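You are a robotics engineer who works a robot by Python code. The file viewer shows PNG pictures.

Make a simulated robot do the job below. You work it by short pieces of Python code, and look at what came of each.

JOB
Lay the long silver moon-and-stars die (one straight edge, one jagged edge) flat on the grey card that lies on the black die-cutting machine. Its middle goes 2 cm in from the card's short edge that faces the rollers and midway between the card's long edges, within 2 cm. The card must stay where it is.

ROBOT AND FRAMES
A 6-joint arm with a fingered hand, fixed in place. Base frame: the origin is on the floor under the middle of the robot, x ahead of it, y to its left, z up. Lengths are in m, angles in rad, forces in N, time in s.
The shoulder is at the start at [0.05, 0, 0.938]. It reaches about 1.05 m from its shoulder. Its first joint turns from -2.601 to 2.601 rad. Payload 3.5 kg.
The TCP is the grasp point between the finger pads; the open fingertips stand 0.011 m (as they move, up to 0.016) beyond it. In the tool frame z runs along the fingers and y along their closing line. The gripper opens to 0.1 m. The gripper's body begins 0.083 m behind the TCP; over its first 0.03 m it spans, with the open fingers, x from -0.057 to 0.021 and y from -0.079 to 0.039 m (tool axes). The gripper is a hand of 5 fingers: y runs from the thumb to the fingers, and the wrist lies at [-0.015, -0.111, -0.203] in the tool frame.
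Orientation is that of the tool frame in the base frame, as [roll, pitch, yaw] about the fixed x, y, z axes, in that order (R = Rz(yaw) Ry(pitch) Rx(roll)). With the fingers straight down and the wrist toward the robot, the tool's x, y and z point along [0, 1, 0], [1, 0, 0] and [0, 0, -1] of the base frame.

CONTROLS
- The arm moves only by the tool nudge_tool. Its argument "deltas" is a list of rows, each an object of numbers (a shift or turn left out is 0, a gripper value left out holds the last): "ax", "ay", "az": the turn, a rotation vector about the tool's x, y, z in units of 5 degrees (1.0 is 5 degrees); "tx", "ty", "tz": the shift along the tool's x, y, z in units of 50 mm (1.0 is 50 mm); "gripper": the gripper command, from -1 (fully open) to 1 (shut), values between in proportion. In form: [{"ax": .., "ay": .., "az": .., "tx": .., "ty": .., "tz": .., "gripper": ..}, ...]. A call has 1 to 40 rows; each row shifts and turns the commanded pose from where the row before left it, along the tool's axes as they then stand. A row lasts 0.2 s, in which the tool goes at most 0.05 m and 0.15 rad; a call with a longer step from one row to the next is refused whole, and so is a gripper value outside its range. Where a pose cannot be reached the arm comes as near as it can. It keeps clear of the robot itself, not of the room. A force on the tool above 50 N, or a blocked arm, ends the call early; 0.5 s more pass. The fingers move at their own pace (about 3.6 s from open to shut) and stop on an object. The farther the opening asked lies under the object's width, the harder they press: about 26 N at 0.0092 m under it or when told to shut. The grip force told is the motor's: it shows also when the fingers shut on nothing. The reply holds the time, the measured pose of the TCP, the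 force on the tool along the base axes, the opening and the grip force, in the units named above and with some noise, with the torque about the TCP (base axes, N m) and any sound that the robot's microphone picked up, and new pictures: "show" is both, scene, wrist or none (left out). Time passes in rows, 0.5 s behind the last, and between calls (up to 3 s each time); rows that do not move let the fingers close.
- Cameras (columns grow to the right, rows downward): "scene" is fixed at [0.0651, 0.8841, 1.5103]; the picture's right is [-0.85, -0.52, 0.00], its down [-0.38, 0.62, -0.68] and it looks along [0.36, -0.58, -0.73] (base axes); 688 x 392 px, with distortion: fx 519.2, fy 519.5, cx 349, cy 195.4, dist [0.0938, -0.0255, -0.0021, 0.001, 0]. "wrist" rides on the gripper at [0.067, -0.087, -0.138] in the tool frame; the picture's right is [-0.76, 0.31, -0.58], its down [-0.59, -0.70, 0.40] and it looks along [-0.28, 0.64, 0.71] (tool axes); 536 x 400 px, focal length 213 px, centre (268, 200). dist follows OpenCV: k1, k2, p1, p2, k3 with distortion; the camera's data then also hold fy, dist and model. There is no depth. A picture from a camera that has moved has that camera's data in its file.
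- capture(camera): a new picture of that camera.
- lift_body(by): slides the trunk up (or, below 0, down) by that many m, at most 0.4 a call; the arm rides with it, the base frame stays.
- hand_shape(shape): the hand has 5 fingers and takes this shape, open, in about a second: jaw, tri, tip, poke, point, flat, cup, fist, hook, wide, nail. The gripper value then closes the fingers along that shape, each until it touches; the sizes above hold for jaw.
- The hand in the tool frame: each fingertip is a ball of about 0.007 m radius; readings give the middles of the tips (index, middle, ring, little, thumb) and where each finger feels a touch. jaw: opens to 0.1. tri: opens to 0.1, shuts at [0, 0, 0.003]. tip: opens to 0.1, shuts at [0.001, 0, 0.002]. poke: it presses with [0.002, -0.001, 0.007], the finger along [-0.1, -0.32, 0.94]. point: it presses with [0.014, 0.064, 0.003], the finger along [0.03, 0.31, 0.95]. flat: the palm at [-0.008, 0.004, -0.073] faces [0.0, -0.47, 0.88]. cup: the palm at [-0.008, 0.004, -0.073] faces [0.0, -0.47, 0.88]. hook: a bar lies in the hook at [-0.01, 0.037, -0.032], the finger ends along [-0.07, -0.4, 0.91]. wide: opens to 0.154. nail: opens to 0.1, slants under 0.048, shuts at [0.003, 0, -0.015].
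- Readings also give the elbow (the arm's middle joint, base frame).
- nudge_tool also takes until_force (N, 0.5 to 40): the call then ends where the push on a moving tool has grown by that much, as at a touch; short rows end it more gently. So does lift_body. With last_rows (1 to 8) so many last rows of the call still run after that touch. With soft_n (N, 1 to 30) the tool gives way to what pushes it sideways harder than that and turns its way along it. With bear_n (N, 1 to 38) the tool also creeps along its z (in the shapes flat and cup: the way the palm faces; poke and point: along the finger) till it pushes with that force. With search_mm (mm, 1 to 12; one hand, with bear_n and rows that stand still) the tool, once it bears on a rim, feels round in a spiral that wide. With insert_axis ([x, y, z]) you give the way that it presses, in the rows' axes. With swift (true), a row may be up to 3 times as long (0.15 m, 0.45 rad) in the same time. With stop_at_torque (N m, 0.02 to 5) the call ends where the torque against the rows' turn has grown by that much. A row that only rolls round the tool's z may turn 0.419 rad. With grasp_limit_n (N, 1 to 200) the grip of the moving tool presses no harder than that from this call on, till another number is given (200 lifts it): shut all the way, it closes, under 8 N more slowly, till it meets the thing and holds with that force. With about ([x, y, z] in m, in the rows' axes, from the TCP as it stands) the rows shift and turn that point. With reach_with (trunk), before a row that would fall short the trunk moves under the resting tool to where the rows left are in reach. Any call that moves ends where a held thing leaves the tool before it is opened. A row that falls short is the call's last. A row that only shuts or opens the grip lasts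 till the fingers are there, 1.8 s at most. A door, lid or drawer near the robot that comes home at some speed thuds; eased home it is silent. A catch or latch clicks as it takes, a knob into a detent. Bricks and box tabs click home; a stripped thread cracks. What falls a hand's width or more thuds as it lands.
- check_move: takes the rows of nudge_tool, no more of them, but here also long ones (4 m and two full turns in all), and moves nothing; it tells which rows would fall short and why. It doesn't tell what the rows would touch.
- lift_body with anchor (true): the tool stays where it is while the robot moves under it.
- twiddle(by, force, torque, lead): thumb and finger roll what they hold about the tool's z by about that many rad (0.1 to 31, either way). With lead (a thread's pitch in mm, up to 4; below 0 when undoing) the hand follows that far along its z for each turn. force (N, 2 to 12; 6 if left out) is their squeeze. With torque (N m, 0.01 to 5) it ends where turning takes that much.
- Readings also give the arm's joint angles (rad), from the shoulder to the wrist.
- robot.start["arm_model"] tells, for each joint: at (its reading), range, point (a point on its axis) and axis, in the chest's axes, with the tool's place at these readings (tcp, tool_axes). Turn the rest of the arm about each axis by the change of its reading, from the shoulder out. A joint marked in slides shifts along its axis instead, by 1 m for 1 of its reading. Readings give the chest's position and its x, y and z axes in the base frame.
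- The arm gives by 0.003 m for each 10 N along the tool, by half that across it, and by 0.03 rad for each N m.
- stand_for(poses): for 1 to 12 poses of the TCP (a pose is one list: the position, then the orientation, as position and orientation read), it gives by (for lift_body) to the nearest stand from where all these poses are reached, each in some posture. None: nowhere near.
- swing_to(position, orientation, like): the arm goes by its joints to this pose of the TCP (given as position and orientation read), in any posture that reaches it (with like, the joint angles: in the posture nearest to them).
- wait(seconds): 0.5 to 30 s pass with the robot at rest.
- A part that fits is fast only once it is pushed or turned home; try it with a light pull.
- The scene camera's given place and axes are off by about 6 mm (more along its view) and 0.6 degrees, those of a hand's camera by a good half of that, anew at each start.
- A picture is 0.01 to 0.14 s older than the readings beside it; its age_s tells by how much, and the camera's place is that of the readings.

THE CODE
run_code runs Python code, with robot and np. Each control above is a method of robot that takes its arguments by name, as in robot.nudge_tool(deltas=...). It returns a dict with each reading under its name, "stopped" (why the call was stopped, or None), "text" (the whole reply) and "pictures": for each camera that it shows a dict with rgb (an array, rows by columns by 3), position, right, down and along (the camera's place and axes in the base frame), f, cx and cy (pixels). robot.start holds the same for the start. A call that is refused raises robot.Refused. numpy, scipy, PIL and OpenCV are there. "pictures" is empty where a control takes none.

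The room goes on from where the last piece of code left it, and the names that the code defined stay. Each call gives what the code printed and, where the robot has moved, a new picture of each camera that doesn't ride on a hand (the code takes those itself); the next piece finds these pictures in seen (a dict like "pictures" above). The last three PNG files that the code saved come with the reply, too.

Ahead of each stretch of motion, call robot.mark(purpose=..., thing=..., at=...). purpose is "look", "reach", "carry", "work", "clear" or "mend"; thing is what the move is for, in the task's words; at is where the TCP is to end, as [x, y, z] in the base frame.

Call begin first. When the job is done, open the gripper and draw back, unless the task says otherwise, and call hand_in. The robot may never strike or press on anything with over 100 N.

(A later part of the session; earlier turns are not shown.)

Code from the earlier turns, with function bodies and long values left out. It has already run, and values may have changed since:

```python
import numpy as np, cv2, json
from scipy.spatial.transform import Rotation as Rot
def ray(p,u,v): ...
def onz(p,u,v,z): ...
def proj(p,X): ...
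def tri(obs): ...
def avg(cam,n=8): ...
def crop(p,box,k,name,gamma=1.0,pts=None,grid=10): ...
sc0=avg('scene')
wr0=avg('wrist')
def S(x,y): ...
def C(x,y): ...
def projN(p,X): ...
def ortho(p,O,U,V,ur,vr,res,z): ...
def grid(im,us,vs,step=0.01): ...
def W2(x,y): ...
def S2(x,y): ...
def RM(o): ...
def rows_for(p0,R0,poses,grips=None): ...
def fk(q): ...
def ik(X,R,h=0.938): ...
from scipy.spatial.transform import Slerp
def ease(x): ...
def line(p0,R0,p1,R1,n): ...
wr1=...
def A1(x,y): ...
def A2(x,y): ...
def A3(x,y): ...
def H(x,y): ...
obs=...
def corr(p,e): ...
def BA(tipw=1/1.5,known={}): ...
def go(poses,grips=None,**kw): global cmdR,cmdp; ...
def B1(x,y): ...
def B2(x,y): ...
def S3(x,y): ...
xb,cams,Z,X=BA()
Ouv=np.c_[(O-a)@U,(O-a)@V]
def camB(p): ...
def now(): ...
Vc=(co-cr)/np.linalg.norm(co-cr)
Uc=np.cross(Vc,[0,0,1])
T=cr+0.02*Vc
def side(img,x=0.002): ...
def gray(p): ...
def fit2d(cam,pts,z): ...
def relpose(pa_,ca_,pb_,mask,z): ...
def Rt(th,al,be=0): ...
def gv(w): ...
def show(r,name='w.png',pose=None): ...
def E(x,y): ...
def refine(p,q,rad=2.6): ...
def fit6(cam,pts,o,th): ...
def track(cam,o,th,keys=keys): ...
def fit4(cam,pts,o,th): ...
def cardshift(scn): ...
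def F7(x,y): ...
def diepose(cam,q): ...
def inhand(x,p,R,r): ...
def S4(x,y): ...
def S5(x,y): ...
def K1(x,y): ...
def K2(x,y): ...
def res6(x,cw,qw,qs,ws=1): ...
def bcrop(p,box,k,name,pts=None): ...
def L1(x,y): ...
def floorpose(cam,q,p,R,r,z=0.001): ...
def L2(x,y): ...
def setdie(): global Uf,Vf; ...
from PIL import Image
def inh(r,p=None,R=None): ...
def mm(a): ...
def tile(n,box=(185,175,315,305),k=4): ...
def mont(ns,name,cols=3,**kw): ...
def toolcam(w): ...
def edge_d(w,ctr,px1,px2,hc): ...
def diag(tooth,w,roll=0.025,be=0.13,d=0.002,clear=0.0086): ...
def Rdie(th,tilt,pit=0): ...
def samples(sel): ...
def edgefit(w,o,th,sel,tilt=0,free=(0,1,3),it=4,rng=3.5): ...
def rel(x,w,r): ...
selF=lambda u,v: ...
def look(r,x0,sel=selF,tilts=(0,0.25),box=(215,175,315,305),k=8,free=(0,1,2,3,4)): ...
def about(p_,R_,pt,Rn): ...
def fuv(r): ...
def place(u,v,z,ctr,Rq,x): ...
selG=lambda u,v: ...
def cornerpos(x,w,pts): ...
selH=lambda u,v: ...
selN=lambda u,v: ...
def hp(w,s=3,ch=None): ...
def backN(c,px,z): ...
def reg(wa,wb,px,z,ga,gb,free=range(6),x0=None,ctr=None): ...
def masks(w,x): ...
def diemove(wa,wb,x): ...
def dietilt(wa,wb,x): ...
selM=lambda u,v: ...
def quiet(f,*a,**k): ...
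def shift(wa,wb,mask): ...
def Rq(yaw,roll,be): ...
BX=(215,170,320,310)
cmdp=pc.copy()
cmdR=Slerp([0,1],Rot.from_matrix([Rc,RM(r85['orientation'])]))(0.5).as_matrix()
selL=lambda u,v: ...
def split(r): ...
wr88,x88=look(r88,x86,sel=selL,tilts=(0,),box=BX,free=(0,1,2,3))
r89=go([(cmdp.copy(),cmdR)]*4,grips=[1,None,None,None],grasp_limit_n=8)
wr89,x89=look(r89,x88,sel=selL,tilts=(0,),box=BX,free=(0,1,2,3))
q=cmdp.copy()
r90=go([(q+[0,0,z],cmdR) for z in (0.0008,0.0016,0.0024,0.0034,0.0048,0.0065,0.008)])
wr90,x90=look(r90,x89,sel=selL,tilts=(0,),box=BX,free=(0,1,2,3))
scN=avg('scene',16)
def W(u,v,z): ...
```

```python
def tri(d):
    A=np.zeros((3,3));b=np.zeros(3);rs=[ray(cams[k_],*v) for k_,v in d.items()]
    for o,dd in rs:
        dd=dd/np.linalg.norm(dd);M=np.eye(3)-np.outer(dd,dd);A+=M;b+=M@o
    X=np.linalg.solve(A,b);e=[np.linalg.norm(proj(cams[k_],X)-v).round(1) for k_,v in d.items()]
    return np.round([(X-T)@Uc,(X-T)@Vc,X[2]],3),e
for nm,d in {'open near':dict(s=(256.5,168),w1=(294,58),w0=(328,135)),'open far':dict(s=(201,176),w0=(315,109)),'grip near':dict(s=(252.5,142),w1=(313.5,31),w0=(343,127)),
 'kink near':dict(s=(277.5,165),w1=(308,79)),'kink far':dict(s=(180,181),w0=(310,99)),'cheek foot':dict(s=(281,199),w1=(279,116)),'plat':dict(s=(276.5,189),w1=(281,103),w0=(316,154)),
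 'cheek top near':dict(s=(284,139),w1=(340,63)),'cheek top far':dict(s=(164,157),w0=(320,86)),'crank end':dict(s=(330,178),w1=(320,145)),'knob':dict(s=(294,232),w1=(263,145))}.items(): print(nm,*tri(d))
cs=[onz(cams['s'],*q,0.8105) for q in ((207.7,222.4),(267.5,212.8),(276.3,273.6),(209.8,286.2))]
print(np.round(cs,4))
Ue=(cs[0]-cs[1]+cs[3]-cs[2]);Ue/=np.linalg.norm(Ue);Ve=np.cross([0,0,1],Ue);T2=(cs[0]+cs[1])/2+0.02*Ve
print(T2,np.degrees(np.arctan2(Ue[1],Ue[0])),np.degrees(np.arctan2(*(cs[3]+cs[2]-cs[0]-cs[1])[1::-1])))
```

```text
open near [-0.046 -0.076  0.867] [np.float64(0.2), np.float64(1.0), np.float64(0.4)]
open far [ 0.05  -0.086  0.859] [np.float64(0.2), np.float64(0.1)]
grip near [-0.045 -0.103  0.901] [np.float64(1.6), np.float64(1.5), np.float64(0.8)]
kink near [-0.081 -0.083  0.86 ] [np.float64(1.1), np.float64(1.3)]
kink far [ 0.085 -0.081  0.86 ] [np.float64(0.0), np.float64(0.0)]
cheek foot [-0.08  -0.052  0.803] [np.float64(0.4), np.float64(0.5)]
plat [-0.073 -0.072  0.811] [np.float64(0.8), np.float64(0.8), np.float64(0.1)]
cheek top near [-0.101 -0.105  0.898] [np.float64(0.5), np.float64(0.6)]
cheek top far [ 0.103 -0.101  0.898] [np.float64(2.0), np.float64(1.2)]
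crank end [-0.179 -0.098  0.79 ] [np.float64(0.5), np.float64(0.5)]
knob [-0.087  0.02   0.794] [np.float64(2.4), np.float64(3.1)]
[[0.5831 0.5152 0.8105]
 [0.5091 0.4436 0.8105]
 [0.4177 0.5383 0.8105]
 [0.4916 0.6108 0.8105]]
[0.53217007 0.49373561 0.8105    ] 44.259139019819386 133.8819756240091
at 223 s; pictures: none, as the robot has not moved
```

```python
from scipy.interpolate import PchipInterpolator
def path(P,R0,R1,n,r0=0.0,r1=1.0,ramp=4):
    P=np.array(P,float);s=np.r_[0,np.cumsum(np.linalg.norm(np.diff(P,axis=0),axis=1))];f=PchipInterpolator(s/s[-1],P)
    v=np.minimum(1,np.minimum(np.arange(1,n+1)-.5,np.arange(n,0,-1)-.5)/ramp);S=np.cumsum(v)/v.sum()
    sl=Slerp([0,1],Rot.from_matrix([R0,R1]));sm=lambda x:x*x*(3-2*x)
    return [(f(min(x,1)),sl(sm(np.clip((x-r0)/(r1-r0),0,1))).as_matrix()) for x in S]
c90,pc,Rc=toolcam(wr90)
cmdp=(pc+np.array(r90['position']))/2;cmdR=Slerp([0,1],Rot.from_matrix([Rc,RM(r90['orientation'])]))(0.5).as_matrix()
RA=Rq(np.radians(120+90),0.046,0.15)
A=path([cmdp,(0.395,0.484,0.06),(0.25,0.525,0.155),(0.08,0.565,0.21),(0.0,0.575,0.32),(0.0,0.575,0.50)],cmdR,RA,23,0.0,0.6)
def audit(poses,p0,R0,h):
    for q,Q in poses:
        j,c_=ik(q,Q,h);pts=[q+Q@np.array(v) for v in ([-0.058,0.04,-0.11],[0,0.06,0],[-0.015,-0.111,-0.203],[0.067,-0.087,-0.138])]
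        print(q.round(3),round(np.linalg.norm(q-p0),3),round(Rot.from_matrix(R0.T@Q).magnitude(),3),j,c_,[round((0.785-v[0]-v[1])/1.414,3) for v in pts]);p0,R0=q,Q
audit(A,cmdp,cmdR,0.514)
print(robot.check_move(deltas=rows_for(cmdp,cmdR,A))['text'][:300])
Ue=np.array([np.cos(np.radians(44)),np.sin(np.radians(44)),0]);Ve=np.cross([0,0,1],Ue);Tg=np.array([0.5323,0.4932,0.8105])
RP=Rq(np.radians(44+90),0.043,0.15);Mid=np.array([-0.0045,0.0012,0.0098])
GP=Tg+[0,0,0.0082]-RP@Mid
B=path([(0,0.575,0.90),(0.30,0.565,0.895),GP+0.06*Ve-0.03*Ue+[0,0,0.04],GP+0.012*Ve+[0,0,0.018]],RA,RP,19,0.0,0.8)
audit(B,np.array([0,0.575,0.9]),RA,0.914)
Image.fromarray((255*(wr90['rgb']/255.)**0.6).astype(np.uint8)).resize((1072,800),Image.LANCZOS).save('full.png')
```

```text
[0.409 0.484 0.02 ] 0.005 0.0 [-0.78   1.153  0.     0.298  0.562 -1.652 -1.611] 0.0 [np.float64(-0.173), np.float64(-0.071), np.float64(-0.191), np.float64(-0.087)]
[0.405 0.484 0.034] 0.015 0.002 [-0.784  1.169  0.     0.289  0.564 -1.661 -1.599] 0.0 [np.float64(-0.17), np.float64(-0.068), np.float64(-0.188), np.float64(-0.083)]
[0.397 0.484 0.056] 0.023 0.01 [-0.791  1.192 -0.     0.273  0.571 -1.668 -1.579] 0.0 [np.float64(-0.164), np.float64(-0.062), np.float64(-0.18), np.float64(-0.076)]
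[0.38  0.486 0.08 ] 0.029 0.025 [-0.808  1.217 -0.     0.25   0.586 -1.655 -1.545] 0.0 [np.float64(-0.153), np.float64(-0.053), np.float64(-0.164), np.float64(-0.061)]
[0.352 0.493 0.103] 0.037 0.042 [-0.843  1.241 -0.     0.22   0.607 -1.617 -1.495] 0.0 [np.float64(-0.138), np.float64(-0.04), np.float64(-0.141), np.float64(-0.039)]
[0.318 0.504 0.123] 0.041 0.052 [-0.89   1.263  0.     0.19   0.629 -1.558 -1.434] 0.0 [np.float64(-0.121), np.float64(-0.026), np.float64(-0.115), np.float64(-0.014)]
[0.282 0.516 0.141] 0.042 0.059 [-0.945  1.283 -0.     0.16   0.646 -1.485 -1.367] 0.0 [np.float64(-0.102), np.float64(-0.012), np.float64(-0.085), np.float64(0.012)]
[0.247 0.526 0.156] 0.039 0.061 [-1.003  1.301  0.     0.131  0.654 -1.407 -1.298] 0.0 [np.float64(-0.083), np.float64(0.003), np.float64(-0.055), np.float64(0.04)]
[0.212 0.535 0.168] 0.039 0.06 [-1.066  1.315  0.     0.105  0.654 -1.322 -1.225] 0.0 [np.float64(-0.062), np.float64(0.019), np.float64(-0.024), np.float64(0.068)]
[0.174 0.545 0.178] 0.04 0.055 [-1.14   1.326  0.     0.083  0.644 -1.234 -1.144] 0.0 [np.float64(-0.04), np.float64(0.036), np.float64(0.008), np.float64(0.097)]
[0.136 0.554 0.188] 0.04 0.047 [-1.218  1.339 -0.     0.065  0.624 -1.155 -1.056] 0.0 [np.float64(-0.018), np.float64(0.054), np.float64(0.039), np.float64(0.124)]
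[0.101 0.561 0.199] 0.037 0.034 [-1.291  1.357 -0.     0.052  0.595 -1.098 -0.968] 0.0 [np.float64(0.003), np.float64(0.072), np.float64(0.065), np.float64(0.149)]
[0.072 0.566 0.215] 0.034 0.018 [-1.352  1.386  0.     0.044  0.564 -1.073 -0.886] 0.0 [np.float64(0.021), np.float64(0.088), np.float64(0.086), np.float64(0.168)]
[0.042 0.57  0.241] 0.04 0.002 [-1.411  1.434 -0.     0.037  0.533 -1.083 -0.8  ] 0.0 [np.float64(0.039), np.float64(0.107), np.float64(0.105), np.float64(0.187)]
[0.016 0.573 0.275] 0.043 0.0 [-1.463  1.498  0.     0.034  0.499 -1.113 -0.713] 0.0 [np.float64(0.056), np.float64(0.123), np.float64(0.121), np.float64(0.204)]
[0.001 0.575 0.31 ] 0.038 0.0 [-1.492  1.567  0.     0.033  0.473 -1.16  -0.65 ] 0.0 [np.float64(0.065), np.float64(0.132), np.float64(0.131), np.float64(0.213)]
[0.    0.575 0.345] 0.035 0.0 [-1.494  1.635 -0.     0.034  0.46  -1.22  -0.615] 0.0 [np.float64(0.066), np.float64(0.133), np.float64(0.131), np.float64(0.213)]
[0.    0.575 0.381] 0.036 0.0 [-1.494  1.705 -0.     0.037  0.45  -1.282 -0.583] 0.0 [np.float64(0.066), np.float64(0.133), np.float64(0.131), np.float64(0.213)]
[0.    0.575 0.419] 0.038 0.0 [-1.494  1.776 -0.     0.044  0.442 -1.347 -0.551] 0.0 [np.float64(0.066), np.float64(0.133), np.float64(0.131), np.float64(0.213)]
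[0.    0.575 0.453] 0.035 0.0 [-1.494  1.84   0.     0.052  0.437 -1.405 -0.523] 0.0 [np.float64(0.066), np.float64(0.133), np.float64(0.131), np.float64(0.213)]
[0.    0.575 0.479] 0.026 0.0 [-1.494  1.886 -0.     0.059  0.434 -1.446 -0.504] 0.0 [np.float64(0.066), np.float64(0.133), np.float64(0.131), np.float64(0.213)]
[0.    0.575 0.495] 0.016 0.0 [-1.494  1.913 -0.     0.065  0.432 -1.471 -0.492] 0.0 [np.float64(0.066), np.float64(0.133), np.float64(0.131), np.float64(0.213)]
[0.    0.575 0.5  ] 0.005 0.0 [-1.494  1.922  0.     0.066  0.432 -1.479 -0.488] 0.0 [np.float64(0.066), np.float64(0.133), np.float64(0.131), np.float64(0.213)]
would fall short: row 1, 2, 3, 4 (row 1: the arm would meet the robot's body; short by 0.005 m and 0.0 rad; another posture of the arm reaches the last pose; with reach_with the robot looks for a place from which the rows are in reach)
fingertips at the last pose, as now bent (base frame): [[-0.024,
[0.005 0.575 0.9  ] 0.005 0.0 [-1.485  1.922 -0.     0.067  0.436 -1.483 -0.496] 0.0 [np.float64(0.062), np.float64(0.13), np.float64(0.128), np.float64(0.21)]
[0.018 0.575 0.9  ] 0.014 0.006 [-1.459  1.922  0.     0.067  0.444 -1.49  -0.513] 0.0 [np.float64(0.053), np.float64(0.12), np.float64(0.119), np.float64(0.201)]
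[0.041 0.575 0.9  ] 0.023 0.026 [-1.418  1.921  0.     0.068  0.45  -1.496 -0.526] 0.0 [np.float64(0.036), np.float64(0.102), np.float64(0.106), np.float64(0.186)]
[0.073 0.574 0.9  ] 0.032 0.065 [-1.364  1.922 -0.     0.066  0.445 -1.491 -0.516] 0.0 [np.float64(0.013), np.float64(0.076), np.float64(0.091), np.float64(0.168)]
[0.109 0.574 0.899] 0.036 0.109 [-1.307  1.923  0.     0.064  0.423 -1.471 -0.471] 0.0 [np.float64(-0.014), np.float64(0.045), np.float64(0.078), np.float64(0.149)]
[0.145 0.573 0.899] 0.036 0.137 [-1.256  1.924  0.     0.061  0.385 -1.44  -0.396] 0.0 [np.float64(-0.038), np.float64(0.013), np.float64(0.069), np.float64(0.131)]
[0.181 0.571 0.898] 0.036 0.155 [-1.212  1.925 -0.     0.058  0.332 -1.404 -0.298] 0.0 [np.float64(-0.061), np.float64(-0.018), np.float64(0.061), np.float64(0.112)]
[0.216 0.57  0.897] 0.035 0.164 [-1.172  1.924  0.     0.057  0.268 -1.368 -0.185] 0.0 [np.float64(-0.08), np.float64(-0.048), np.float64(0.054), np.float64(0.091)]
[0.251 0.568 0.896] 0.035 0.164 [-1.137  1.921  0.     0.059  0.197 -1.337 -0.065] 0.0 [np.float64(-0.098), np.float64(-0.077), np.float64(0.046), np.float64(0.068)]
[0.286 0.566 0.895] 0.035 0.155 [-1.103  1.916 -0.     0.063  0.127 -1.313  0.05 ] 0.0 [np.float64(-0.113), np.float64(-0.104), np.float64(0.035), np.float64(0.044)]
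[0.321 0.563 0.894] 0.035 0.137 [-1.068  1.908  0.     0.07   0.067 -1.296  0.148] 0.0 [np.float64(-0.127), np.float64(-0.128), np.float64(0.022), np.float64(0.018)]
[0.355 0.554 0.891] 0.036 0.109 [-1.026  1.899  0.     0.075  0.028 -1.282  0.213] 0.0 [np.float64(-0.138), np.float64(-0.148), np.float64(0.01), np.float64(-0.004)]
[0.389 0.543 0.885] 0.036 0.072 [-0.975  1.886 -0.     0.08   0.015 -1.269  0.233] 0.0 [np.float64(-0.149), np.float64(-0.164), np.float64(-0.002), np.float64(-0.023)]
[0.423 0.531 0.879] 0.036 0.026 [-0.916  1.87   0.     0.087  0.035 -1.254  0.2  ] 0.0 [np.float64(-0.163), np.float64(-0.18), np.float64(-0.016), np.float64(-0.04)]
[0.456 0.52  0.871] 0.036 0.0 [-0.856  1.852  0.     0.097  0.072 -1.238  0.138] 0.0 [np.float64(-0.178), np.float64(-0.195), np.float64(-0.032), np.float64(-0.056)]
[0.485 0.512 0.863] 0.031 0.0 [-0.809  1.831 -0.     0.108  0.101 -1.222  0.089] 0.0 [np.float64(-0.193), np.float64(-0.21), np.float64(-0.047), np.float64(-0.07)]
[0.505 0.507 0.855] 0.022 0.0 [-0.777  1.813 -0.     0.116  0.121 -1.207  0.054] 0.0 [np.float64(-0.204), np.float64(-0.221), np.float64(-0.058), np.float64(-0.081)]
[0.517 0.504 0.849] 0.014 0.0 [-0.759  1.801  0.     0.121  0.132 -1.198  0.034] 0.0 [np.float64(-0.21), np.float64(-0.227), np.float64(-0.064), np.float64(-0.088)]
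[0.521 0.503 0.847] 0.005 0.0 [-0.754  1.797 -0.     0.123  0.136 -1.195  0.028] 0.0 [np.float64(-0.213), np.float64(-0.23), np.float64(-0.066), np.float64(-0.09)]
at 223 s; pictures: scene, full.png
```

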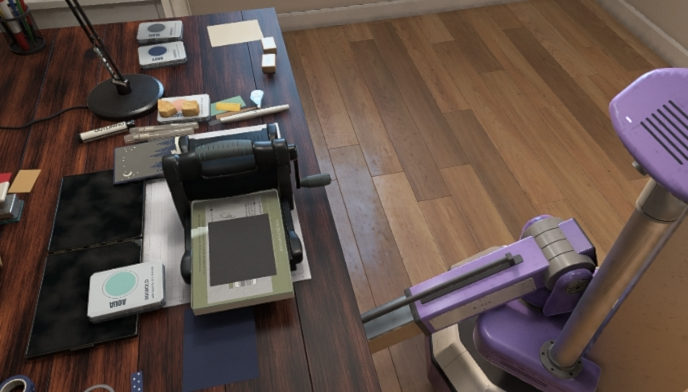

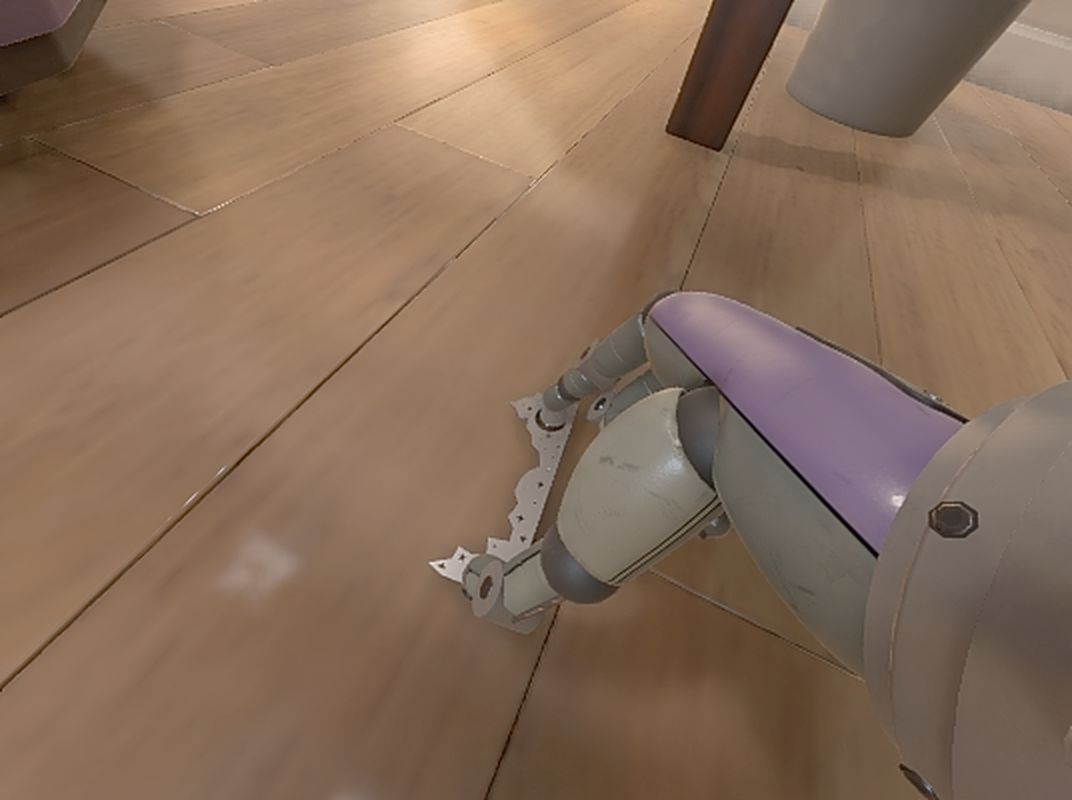

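```python
print([onz(c90,*q,0).round(3) for q in ((333.5,65.5),(361,75),(394,45),(452,68))])
for q in ((356,0.5),(396,0.5)):
    o,d=ray(c90,*q);print([ (o+d*(x-o[0])/d[0]).round(3) for x in (0.05,0.1)])
sl=Slerp([0,1],Rot.from_matrix([cmdR,RA]))
fr=np.clip(np.cumsum([0.035,0.07,0.1,0.12,0.12,0.12,0.11,0.1,0.08,0.07,0.05,0.025]+[0]*11),0,1)
A=[(q,sl(f_).as_matrix()) for (q,_),f_ in zip(A,fr)]
audit(A[:13],cmdp,cmdR,0.514)
print(robot.check_move(deltas=rows_for(cmdp,cmdR,A))['text'][:300])
```

```text
[array([0.063, 0.777, 0.   ]), array([0.105, 0.823, 0.   ]), array([-0.083,  1.089,  0.   ]), array([0.06 , 1.187, 0.   ])]
[array([0.05 , 0.783, 0.104]), array([0.1  , 0.742, 0.112])]
[array([0.05 , 0.877, 0.112]), array([0.1  , 0.825, 0.119])]
[0.409 0.484 0.02 ] 0.005 0.016 [-0.779  1.153  0.     0.295  0.565 -1.637 -1.609] 0.0 [np.float64(-0.173), np.float64(-0.072), np.float64(-0.188), np.float64(-0.084)]
[0.405 0.484 0.034] 0.015 0.033 [-0.779  1.168 -0.     0.28   0.574 -1.619 -1.592] 0.0 [np.float64(-0.17), np.float64(-0.07), np.float64(-0.179), np.float64(-0.076)]
[0.397 0.484 0.056] 0.023 0.047 [-0.783  1.192 -0.     0.256  0.587 -1.593 -1.565] 0.0 [np.float64(-0.163), np.float64(-0.066), np.float64(-0.163), np.float64(-0.062)]
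[0.38  0.486 0.08 ] 0.029 0.056 [-0.799  1.216 -0.     0.226  0.604 -1.55  -1.527] 0.0 [np.float64(-0.151), np.float64(-0.058), np.float64(-0.141), np.float64(-0.042)]
[0.352 0.493 0.103] 0.037 0.056 [-0.835  1.24  -0.     0.193 -2.519  1.496  1.668] 0.0 [np.float64(-0.135), np.float64(-0.046), np.float64(-0.115), np.float64(-0.018)]
[0.318 0.504 0.123] 0.041 0.056 [-0.886  1.261  0.     0.161  0.638 -1.43  -1.41 ] 0.0 [np.float64(-0.117), np.float64(-0.032), np.float64(-0.087), np.float64(0.007)]
[0.282 0.516 0.141] 0.042 0.052 [-0.946  1.28   0.     0.133  0.648 -1.361 -1.342] 0.0 [np.float64(-0.098), np.float64(-0.018), np.float64(-0.059), np.float64(0.032)]
[0.247 0.526 0.156] 0.039 0.047 [-1.007  1.298 -0.     0.107  0.649 -1.294 -1.272] 0.0 [np.float64(-0.079), np.float64(-0.002), np.float64(-0.032), np.float64(0.057)]
[0.212 0.535 0.168] 0.039 0.037 [-1.073  1.312  0.     0.087  0.643 -1.23  -1.199] 0.0 [np.float64(-0.059), np.float64(0.015), np.float64(-0.005), np.float64(0.082)]
[0.174 0.545 0.178] 0.04 0.033 [-1.148  1.324  0.     0.069  0.63  -1.165 -1.12 ] 0.0 [np.float64(-0.037), np.float64(0.033), np.float64(0.022), np.float64(0.107)]
[0.136 0.554 0.188] 0.04 0.023 [-1.225  1.337 -0.     0.057  0.61  -1.111 -1.037] 0.0 [np.float64(-0.016), np.float64(0.052), np.float64(0.048), np.float64(0.131)]
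[0.101 0.561 0.199] 0.037 0.012 [-1.295  1.356 -0.     0.049  0.586 -1.077 -0.956] 0.0 [np.float64(0.004), np.float64(0.071), np.float64(0.069), np.float64(0.151)]
[0.072 0.566 0.215] 0.034 0.0 [-1.352  1.386 -0.     0.043  0.564 -1.071 -0.885] 0.0 [np.float64(0.021), np.float64(0.088), np.float64(0.087), np.float64(0.169)]
every row is in reach
fingertips at the last pose, as now bent (base frame): [[-0.024, 0.613, 0.496], [0.018, 0.571, 0.547], [0.034, 0.574, 0.551], [0.041, 0.582, 0.558], [0.021, 0.535, 0.499]]
at 223 s; pictures: scene
```

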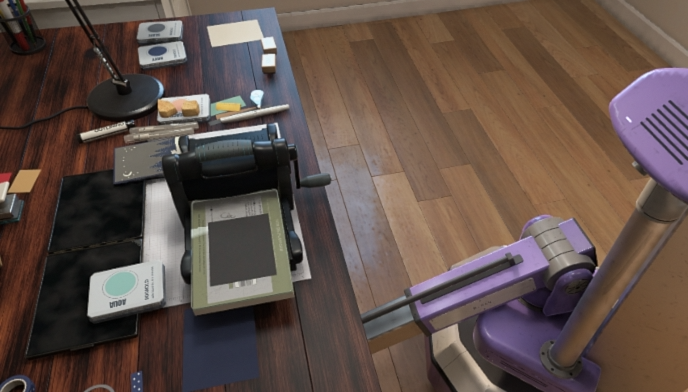

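```python
def held(r): return r['stopped'] is None and r['finger_force']>5 and abs(r['gripper_width']-0.0798)<0.003
robot.mark(purpose='carry',thing='long silver moon-and-stars die',at=[float(x) for x in GP])
r91=go(A);wr91=avg('wrist',4);last=wr91
if held(r91):
    r92=robot.lift_body(by=0.4);print(r92['text']);wr92=avg('wrist',4);last=wr92
    if held(r92):
        c92,pc,Rc=toolcam(wr92)
        cmdp=(pc+np.array(r92['position']))/2;cmdR=Slerp([0,1],Rot.from_matrix([Rc,RM(r92['orientation'])]))(0.5).as_matrix()
        B=path([cmdp,(0.30,0.565,0.895),GP+0.06*Ve-0.03*Ue+[0,0,0.04],GP+0.012*Ve+[0,0,0.018]],cmdR,RP,19,-0.08,0.97)
        ck=robot.check_move(deltas=rows_for(cmdp,cmdR,B))['text'];print(ck[:200])
        if ck.startswith('every row') and cmdp[2]>0.88:
            r93=go(B);wr93=avg('wrist',12);last=wr93
Image.fromarray((255*(last['rgb']/255.)**0.6).astype(np.uint8)).resize((1072,800),Image.LANCZOS).save('full.png')
```

```text
t: 227.4
position: [-0.0025, 0.5737, 0.4986]
orientation: [-3.091, -0.15, -2.625]
ft_force: [-0.4, -0.4, -0.8]
wrist_torque: [0.01, 0.01, 0.02]
gripper_width: 0.0789
finger_force: 7.5
shape: tip
fingertips: [[-0.0007, 0.0449, 0.0026], [-0.0082, -0.0146, -0.049], [-0.0228, -0.0203, -0.0552], [-0.0319, -0.0171, -0.063], [-0.0001, -0.0455, 0.0034]]
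touch: [[-0.0046, 0.0496, 0.0066], -, -, -, [-0.0051, -0.0472, 0.0122]]
joint angles: [-1.496, 1.927, 0.0, 0.063, 0.433, -1.482, -0.489]
elbow: [0.0819, 0.4119, 0.6689]
joints allow a turn about the tool's z of: [1.047, -0.524]
trunk travel left (down, up): [-0.01, 0.7]
chest position: [-0.001, 0.0014, 0.5142]
chest axes: [[1.0, 0.0, 0.0006], [0.0, 1.0, -0.0019], [-0.0006, 0.0019, 1.0]]
stops so far: 1
t: 233.8
position: [-0.0014, 0.5729, 0.8989]
orientation: [-3.094, -0.151, -2.621]
ft_force: [0.1, 0.7, 0.7]
wrist_torque: [0.03, 0.03, -0.01]
gripper_width: 0.0789
finger_force: 7.9
shape: tip
fingertips: [[-0.0007, 0.0449, 0.0026], [-0.0082, -0.0146, -0.049], [-0.0228, -0.0203, -0.0552], [-0.0319, -0.0171, -0.063], [-0.0001, -0.0455, 0.0034]]
touch: [[-0.006, 0.0503, 0.0072], -, -, -, [-0.0047, -0.0468, 0.0122]]
joint angles: [-1.494, 1.93, 0.0, 0.063, 0.435, -1.485, -0.487]
elbow: [0.0813, 0.4135, 1.0672]
trunk travel left (down, up): [-0.41, 0.3]
chest position: [-0.0014, -0.0004, 0.9123]
chest axes: [[1.0, 0.0, 0.0006], [0.0, 1.0, -0.002], [-0.0006, 0.002, 1.0]]
stops so far: 1
every row is in reach
fingertips at the last pose, as now bent (base frame): [[0.553, 0.532, 0.843], [0.522, 0.481, 0.895], [0.529, 0.466, 0.899], [0.538, 0.461, 0.905], [0.488, 0.47, 0.846]]
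t: 238.3
position: [0.5202, 0.5014, 0.8468]
orientation: [-3.101, -0.152, 2.327]
ft_force: [0.4, -0.1, 0.5]
wrist_torque: [-0.03, 0.02, 0.01]
gripper_width: 0.0789
finger_force: 8.0
shape: tip
fingertips: [[-0.0007, 0.0449, 0.0026], [-0.0082, -0.0146, -0.049], [-0.0228, -0.0203, -0.0552], [-0.0319, -0.0171, -0.063], [-0.0001, -0.0455, 0.0034]]
touch: [[-0.0047, 0.0505, 0.0075], -, -, -, [-0.0055, -0.0472, 0.0122]]
joint angles: [-0.749, 1.805, 0.0, 0.117, 0.141, -1.196, 0.026]
elbow: [0.4054, 0.3282, 1.0307]
joints allow a turn about the tool's z of: [1.745, -1.047]
trunk travel left (down, up): [-0.41, 0.3]
chest position: [0.0007, 0.0012, 0.9132]
chest axes: [[1.0, 0.0, -0.0004], [0.0, 1.0, -0.0017], [0.0004, 0.0017, 1.0]]
stops so far: 1
at 238 s; pictures: scene, full.png
```

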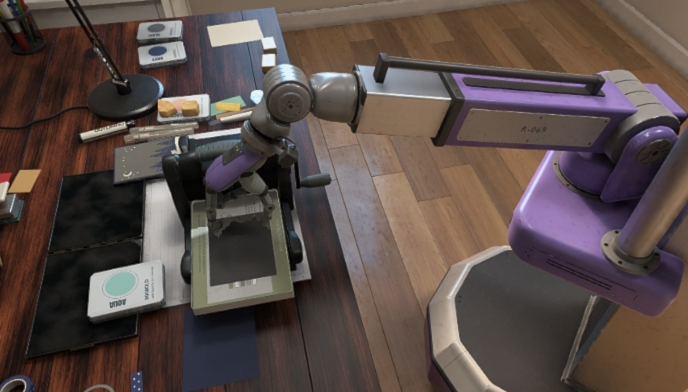

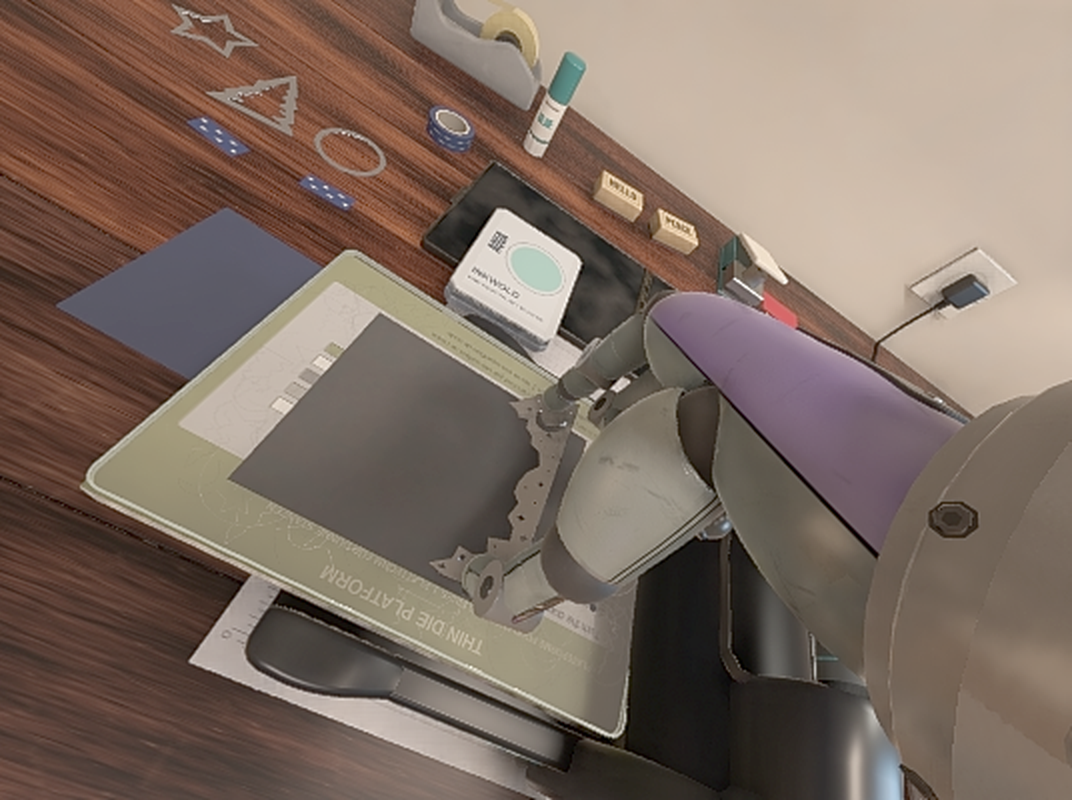

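```python
c93,pc,Rc=toolcam(wr93)
c89,p9,R9_=toolcam(wr89)
Dt=np.array([R9_.T@(x89[:3]+Rdie(x89[3],0)@np.r_[q,0]-p9) for q in list(Ouv)+[(0.047,-0.0105),(0.049,-0.017)]])
Dw=pc+Dt@Rc.T
bcrop(wr93,(100,145,330,335),5,'b.png',[proj(c93,X) for X in list(Dw[:-2])+cs+[Tg]])
sc93=avg('scene',12);crop(sc93,(170,130,320,300),6,'a.png',0.6,pts=[proj(cams['s'],X) for X in Dw[:-2]])
print(pc,[ (1000*np.array([(X-Tg)@Ue,(X-Tg)@Ve,X[2]-Tg[2]])).round(1) for X in Dw[[0,2,24,27,28,29]]])
for z in (0.809,0.8105,0.812,0.8135):
    a_,b_=onz(c93,189.3,157.2,z),onz(c93,114.3,239.0,z);print(z,np.linalg.norm(a_-b_).round(4),[(1000*np.array([(X-Tg)@Ue,(X-Tg)@Ve])).round(1) for X in (a_,b_)])
```

```text
[0.52104202 0.50184291 0.84885203] [array([-50.3,   1.5,  30.5]), array([-47.7,  34. ,  20. ]), array([34.9, 33.6, 20.6]), array([47.7,  1.4, 31.1]), array([ 0.7, 11.4, 27.6]), array([-1.2, 17.6, 25.6])]
0.809 0.1029 [array([ 54.6, 110.6]), array([-48.3, 111.3])]
0.8105 0.1021 [array([ 53.5, 110.2]), array([-48.6, 110.9])]
0.812 0.1013 [array([ 52.3, 109.7]), array([-48.9, 110.5])]
0.8135 0.1005 [array([ 51.2, 109.3]), array([-49.2, 110.1])]
at 238 s; pictures: b.png, a.png
```

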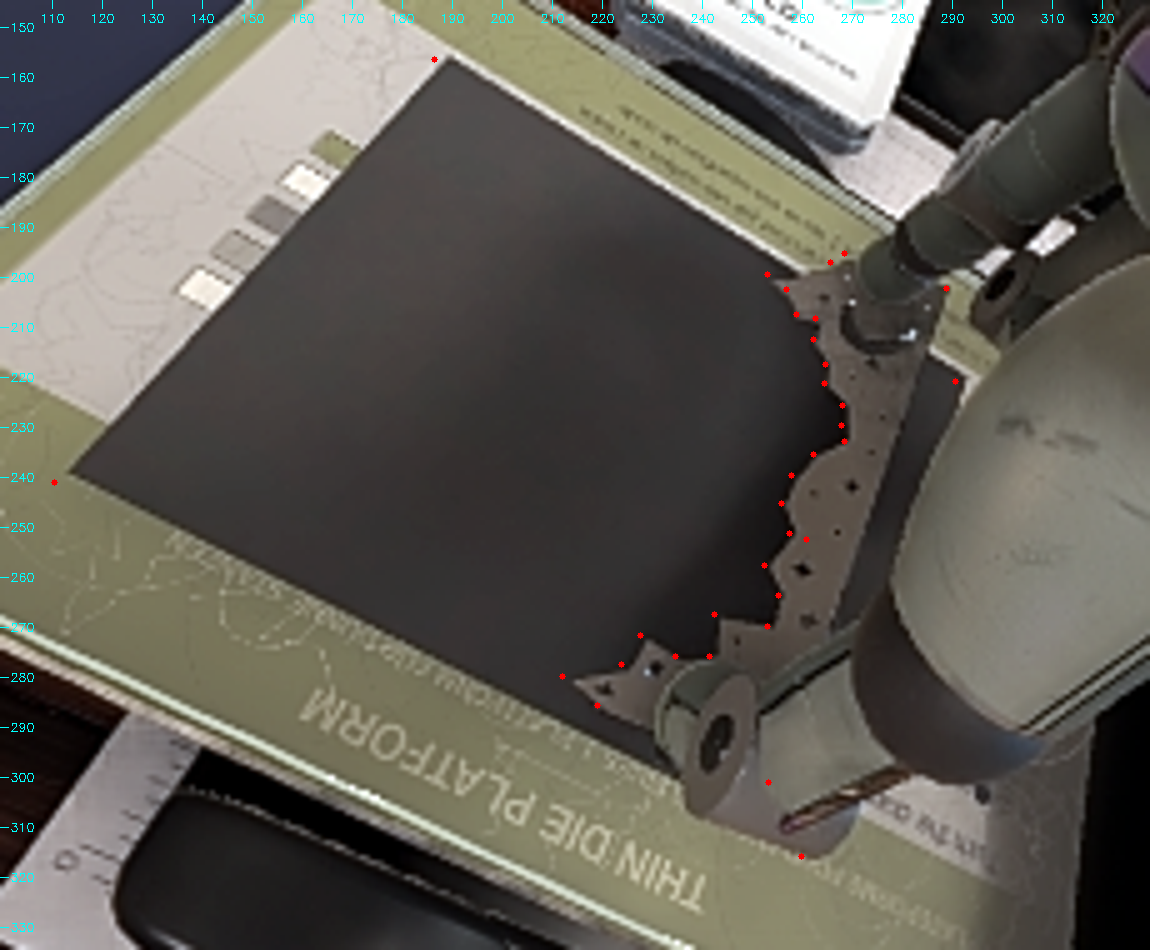

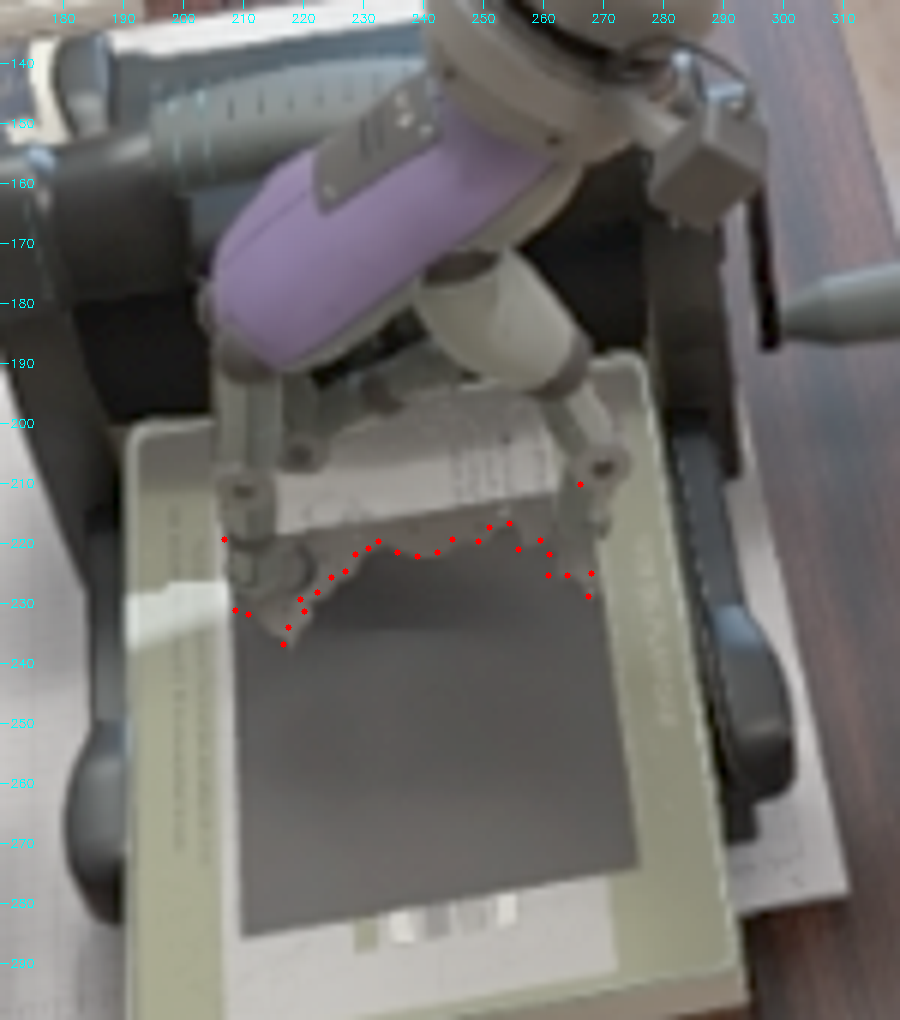

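```python
RP2=cmdR@Rot.from_rotvec([0.005,0,0]).as_matrix()
end=cmdp+0.0031*Ue-0.0115*Ve-[0,0,0.0222]
mid=end+0.0004*Ve+[0,0,0.005]
poses=line(cmdp,cmdR,mid,RP2,5)[:-1]+[(mid,RP2),(end+0.0003*Ve+[0,0,0.0028],RP2),(end+[0,0,0.001],RP2),(end,RP2)]
robot.mark(purpose='carry',thing='long silver moon-and-stars die',at=[float(x) for x in end])
r94=go(poses,until_force=3)
wr94=avg('wrist',12);c94,pc,Rc=toolcam(wr94);Dw=pc+Dt@Rc.T
print([ (1000*np.array([(X-Tg)@Ue,(X-Tg)@Ve,X[2]-Tg[2]])).round(1) for X in Dw[[0,2,24,27,28,29]]])
bcrop(wr94,(100,135,330,325),5,'b.png',[proj(c94,X) for X in list(Dw[:-2])])
sc94=avg('scene',12);crop(sc94,(170,130,320,300),6,'a.png',0.6);print(cardshift(sc94))
```

```text
t: 240.4
position: [0.5312, 0.4952, 0.8254]
orientation: [-3.091, -0.153, 2.329]
ft_force: [-0.3, 0.2, -0.4]
wrist_torque: [0.03, -0.01, 0.0]
gripper_width: 0.0575
finger_force: 0.0
shape: tip
fingertips: [[0.0004, 0.0308, 0.0042], [-0.0081, -0.0139, -0.0387], [-0.0239, -0.0174, -0.0451], [-0.0325, -0.0167, -0.0541], [0.0, -0.0381, 0.0025]]
joint angles: [-0.726, 1.768, 0.0, 0.119, 0.157, -1.171, 0.0]
elbow: [0.4151, 0.3253, 1.0115]
joints allow a turn about the tool's z of: [1.745, -1.047]
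trunk travel left (down, up): [-0.408, 0.302]
chest position: [0.0007, 0.0012, 0.9132]
chest axes: [[1.0, 0.0, -0.0005], [0.0, 1.0, -0.0017], [0.0005, 0.0017, 1.0]]
stops so far: 1
stopped in row 8: the held thing left the tool; the commanded pose is now the measured one
[array([-49.3, -11.4,   7.6]), array([-46.9,  21.1,  -2.8]), array([35.8, 20.6, -3. ]), array([ 48.6, -11.7,   7.3]), array([ 1.6, -1.6,  4.3]), array([-0.3,  4.6,  2.3])]
[[-0.5600000023841858, -0.20999999344348907], [0.20000000298023224, -0.029999999329447746], [-1.5399999618530273, 1.6299999952316284], [-2.5399999618530273, 0.46000000834465027], [-2.119999885559082, 0.27000001072883606], [-2.9000000953674316, 1.5800000429153442]]
at 243 s; pictures: scene, b.png, a.png
```

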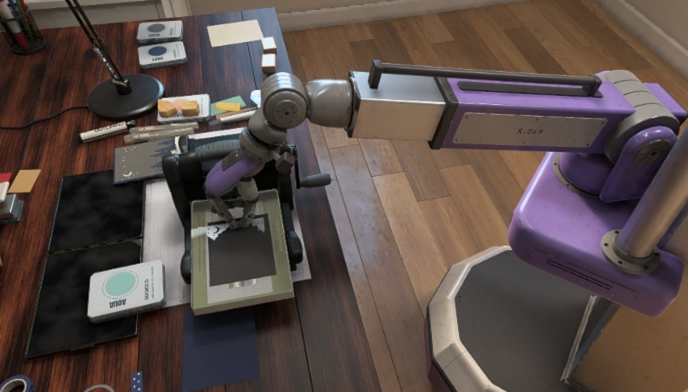

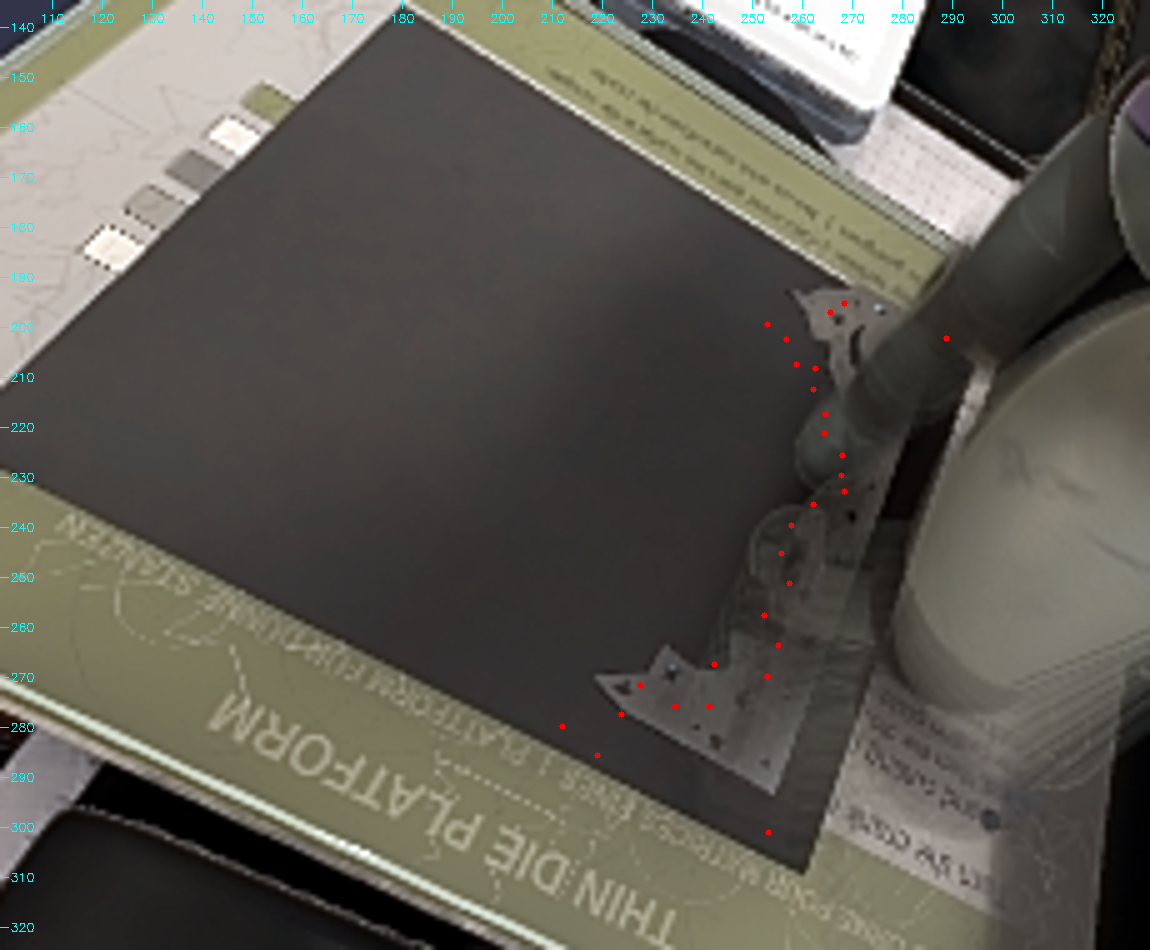

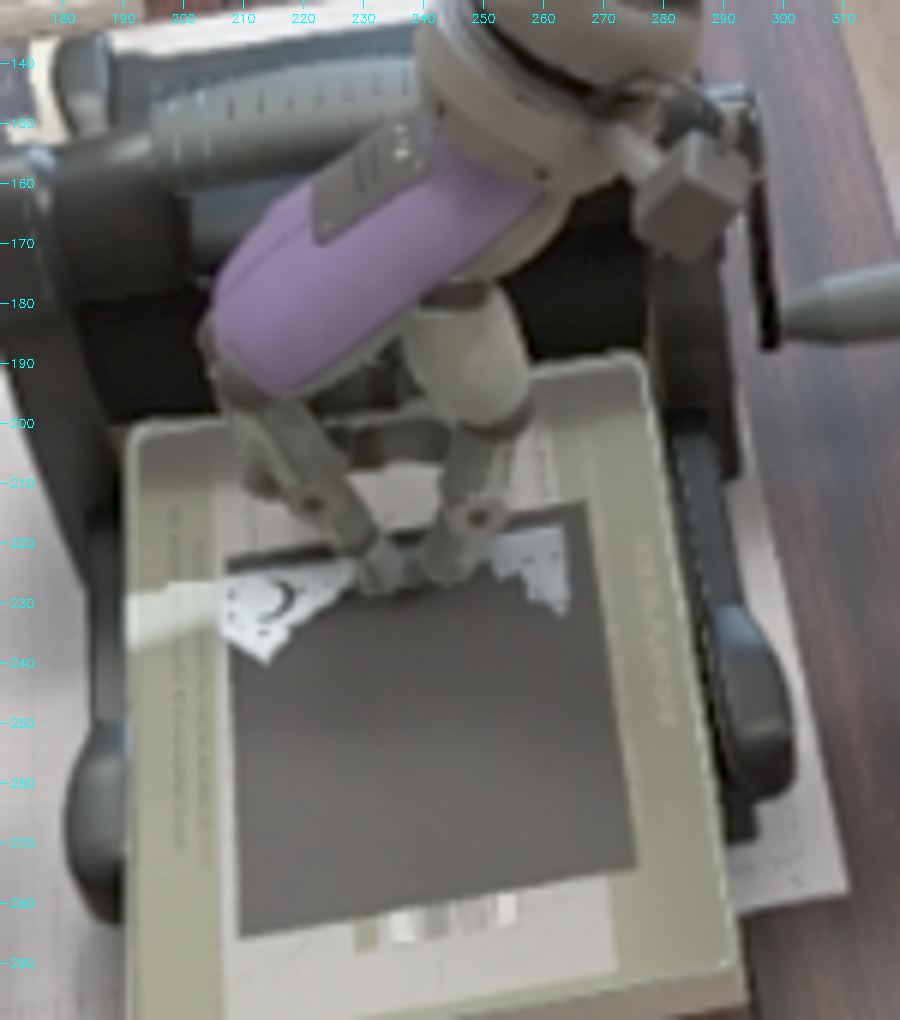

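```python
wr95=avg('wrist',12);c95,pc,Rc=toolcam(wr95)
bcrop(wr95,(70,120,320,325),5,'b.png')
z=0.8107
card=[onz(cams['s'],*q,z) for q in ((207.5,222.2),(267.3,213.2),(275.8,273.8),(209.5,286.0))]
U_=card[0]-card[1]+card[3]-card[2];U_/=np.linalg.norm(U_);V_=np.cross([0,0,1],U_);O_=(card[0]+card[1])/2
uv=lambda X:(1000*np.array([(X-O_)@U_,(X-O_)@V_])).round(1)
for nm,q in dict(far=(263.4,217.2),tip=(263.6,233.2),peak=(214.2,240.6)).items(): print(nm,uv(onz(cams['s'],*q,z+0.0005)))
print([uv(X) for X in card])
c0=[onz(cams['s'],*obs[k_][1]['s'],z) for k_ in ('card far-roller','card near-roller','card near-out','card far-out')]
print('card middle moved mm',1000*np.linalg.norm(np.mean(card,0)-np.mean(c0,0)))
```

```text
far [-43.8   8.7]
tip [-40.7  44.7]
peak [41.4 43.3]
[array([51.4, -0.4]), array([-51.4,   0.4]), array([-51.8, 131.2]), array([ 51.3, 132. ])]
card middle moved mm 2.7007763620527427
at 243 s; pictures: b.png
```

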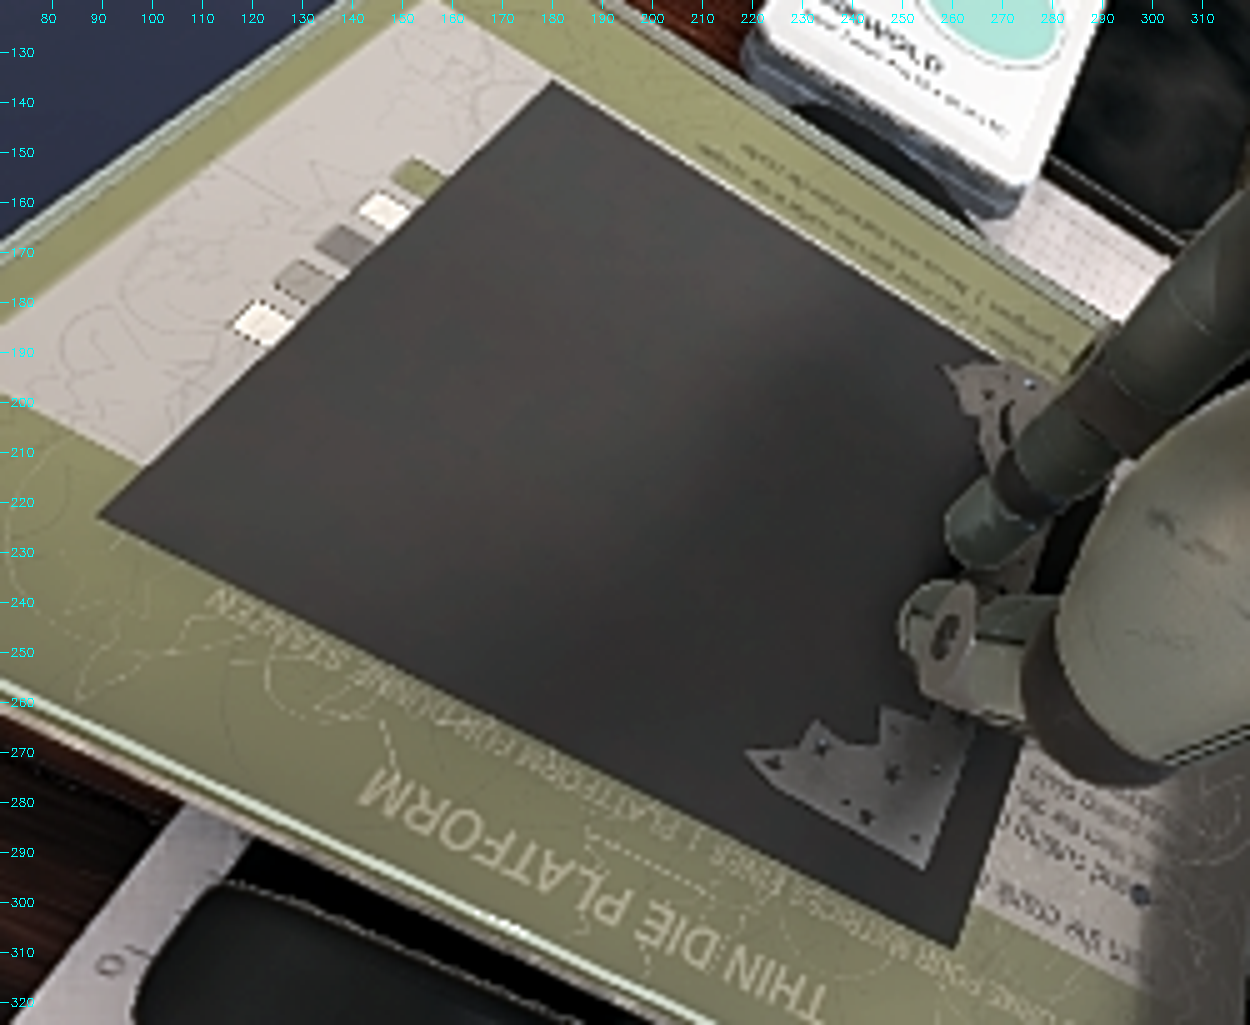

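```python
cmdp,cmdR=np.array(r94['position']),RM(r94['orientation'])
end=cmdp-0.15*Ue+0.11*Ve+[0,0,0.14]
poses=path([cmdp,cmdp+0.008*Ve+[0,0,0.03],cmdp-0.04*Ue+0.05*Ve+[0,0,0.09],end],cmdR,cmdR,11,ramp=3)
ck=robot.check_move(deltas=rows_for(cmdp,cmdR,poses))['text'];print(ck[:200])
if ck.startswith('every row'):
    robot.mark(purpose='clear',thing='long silver moon-and-stars die',at=[float(x) for x in end])
    r96=go(poses,grips=[-1]+[None]*10)
    if r96['stopped'] and 'left the tool' in r96['stopped']:
        cmdp,cmdR=np.array(r96['position']),RM(r96['orientation']);r96=go(poses[1:],grips=[-1]+[None]*9)
    r97=robot.wait(seconds=1.5);print(r97['gripper_width'],r97['position'])
scE=avg('scene',16);crop(scE,(185,185,305,305),8,'a.png',0.7);print(cardshift(scE))
Image.fromarray(np.vstack([sc0['rgb'],scE['rgb']])[:, :440]).resize((880,1568),Image.LANCZOS).save('c.png')
wrE=avg('wrist',8);Image.fromarray((255*(wrE['rgb']/255.)**0.7).astype(np.uint8)).resize((1072,800),Image.LANCZOS).save('full.png')
```

```text
every row is in reach
fingertips at the last pose, as now bent (base frame): [[0.354, 0.479, 0.961], [0.348, 0.454, 0.995], [0.356, 0.437, 1.001], [0.364, 0.431, 1.008], [0.34, 0.464, 0.961]]
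t: 245.7
position: [0.3461, 0.4703, 0.9644]
orientation: [-3.093, -0.151, 2.328]
ft_force: [-0.1, 0.3, 0.7]
wrist_torque: [0.01, 0.0, 0.0]
gripper_width: 0.0998
finger_force: 0.1
shape: tip
fingertips: [[0.0007, 0.0547, -0.0008], [-0.0078, -0.011, -0.0321], [-0.0235, -0.0176, -0.0406], [-0.0331, -0.0156, -0.0493], [0.0, -0.0582, 0.0021]]
joint angles: [-0.963, 2.093, 0.0, 0.033, 0.009, -1.478, 0.255]
elbow: [0.2555, 0.2964, 1.1224]
joints allow a turn about the tool's z of: [1.222, -1.222]
trunk travel left (down, up): [-0.408, 0.302]
chest position: [0.0003, 0.0012, 0.9132]
chest axes: [[1.0, 0.0, 0.0], [0.0, 1.0, -0.0016], [0.0, 0.0016, 1.0]]
stops so far: 1
0.0998 [0.3462, 0.4704, 0.9644]
[[0.14000000059604645, -0.10000000149011612], [-0.4399999976158142, 0.9300000071525574], [-2.0, 1.6100000143051147], [-2.5999999046325684, 0.9300000071525574], [-1.3700000047683716, -0.11999999731779099], [-2.5299999713897705, 1.659999966621399]]
at 247 s; pictures: scene, a.png, c.png, full.png
```

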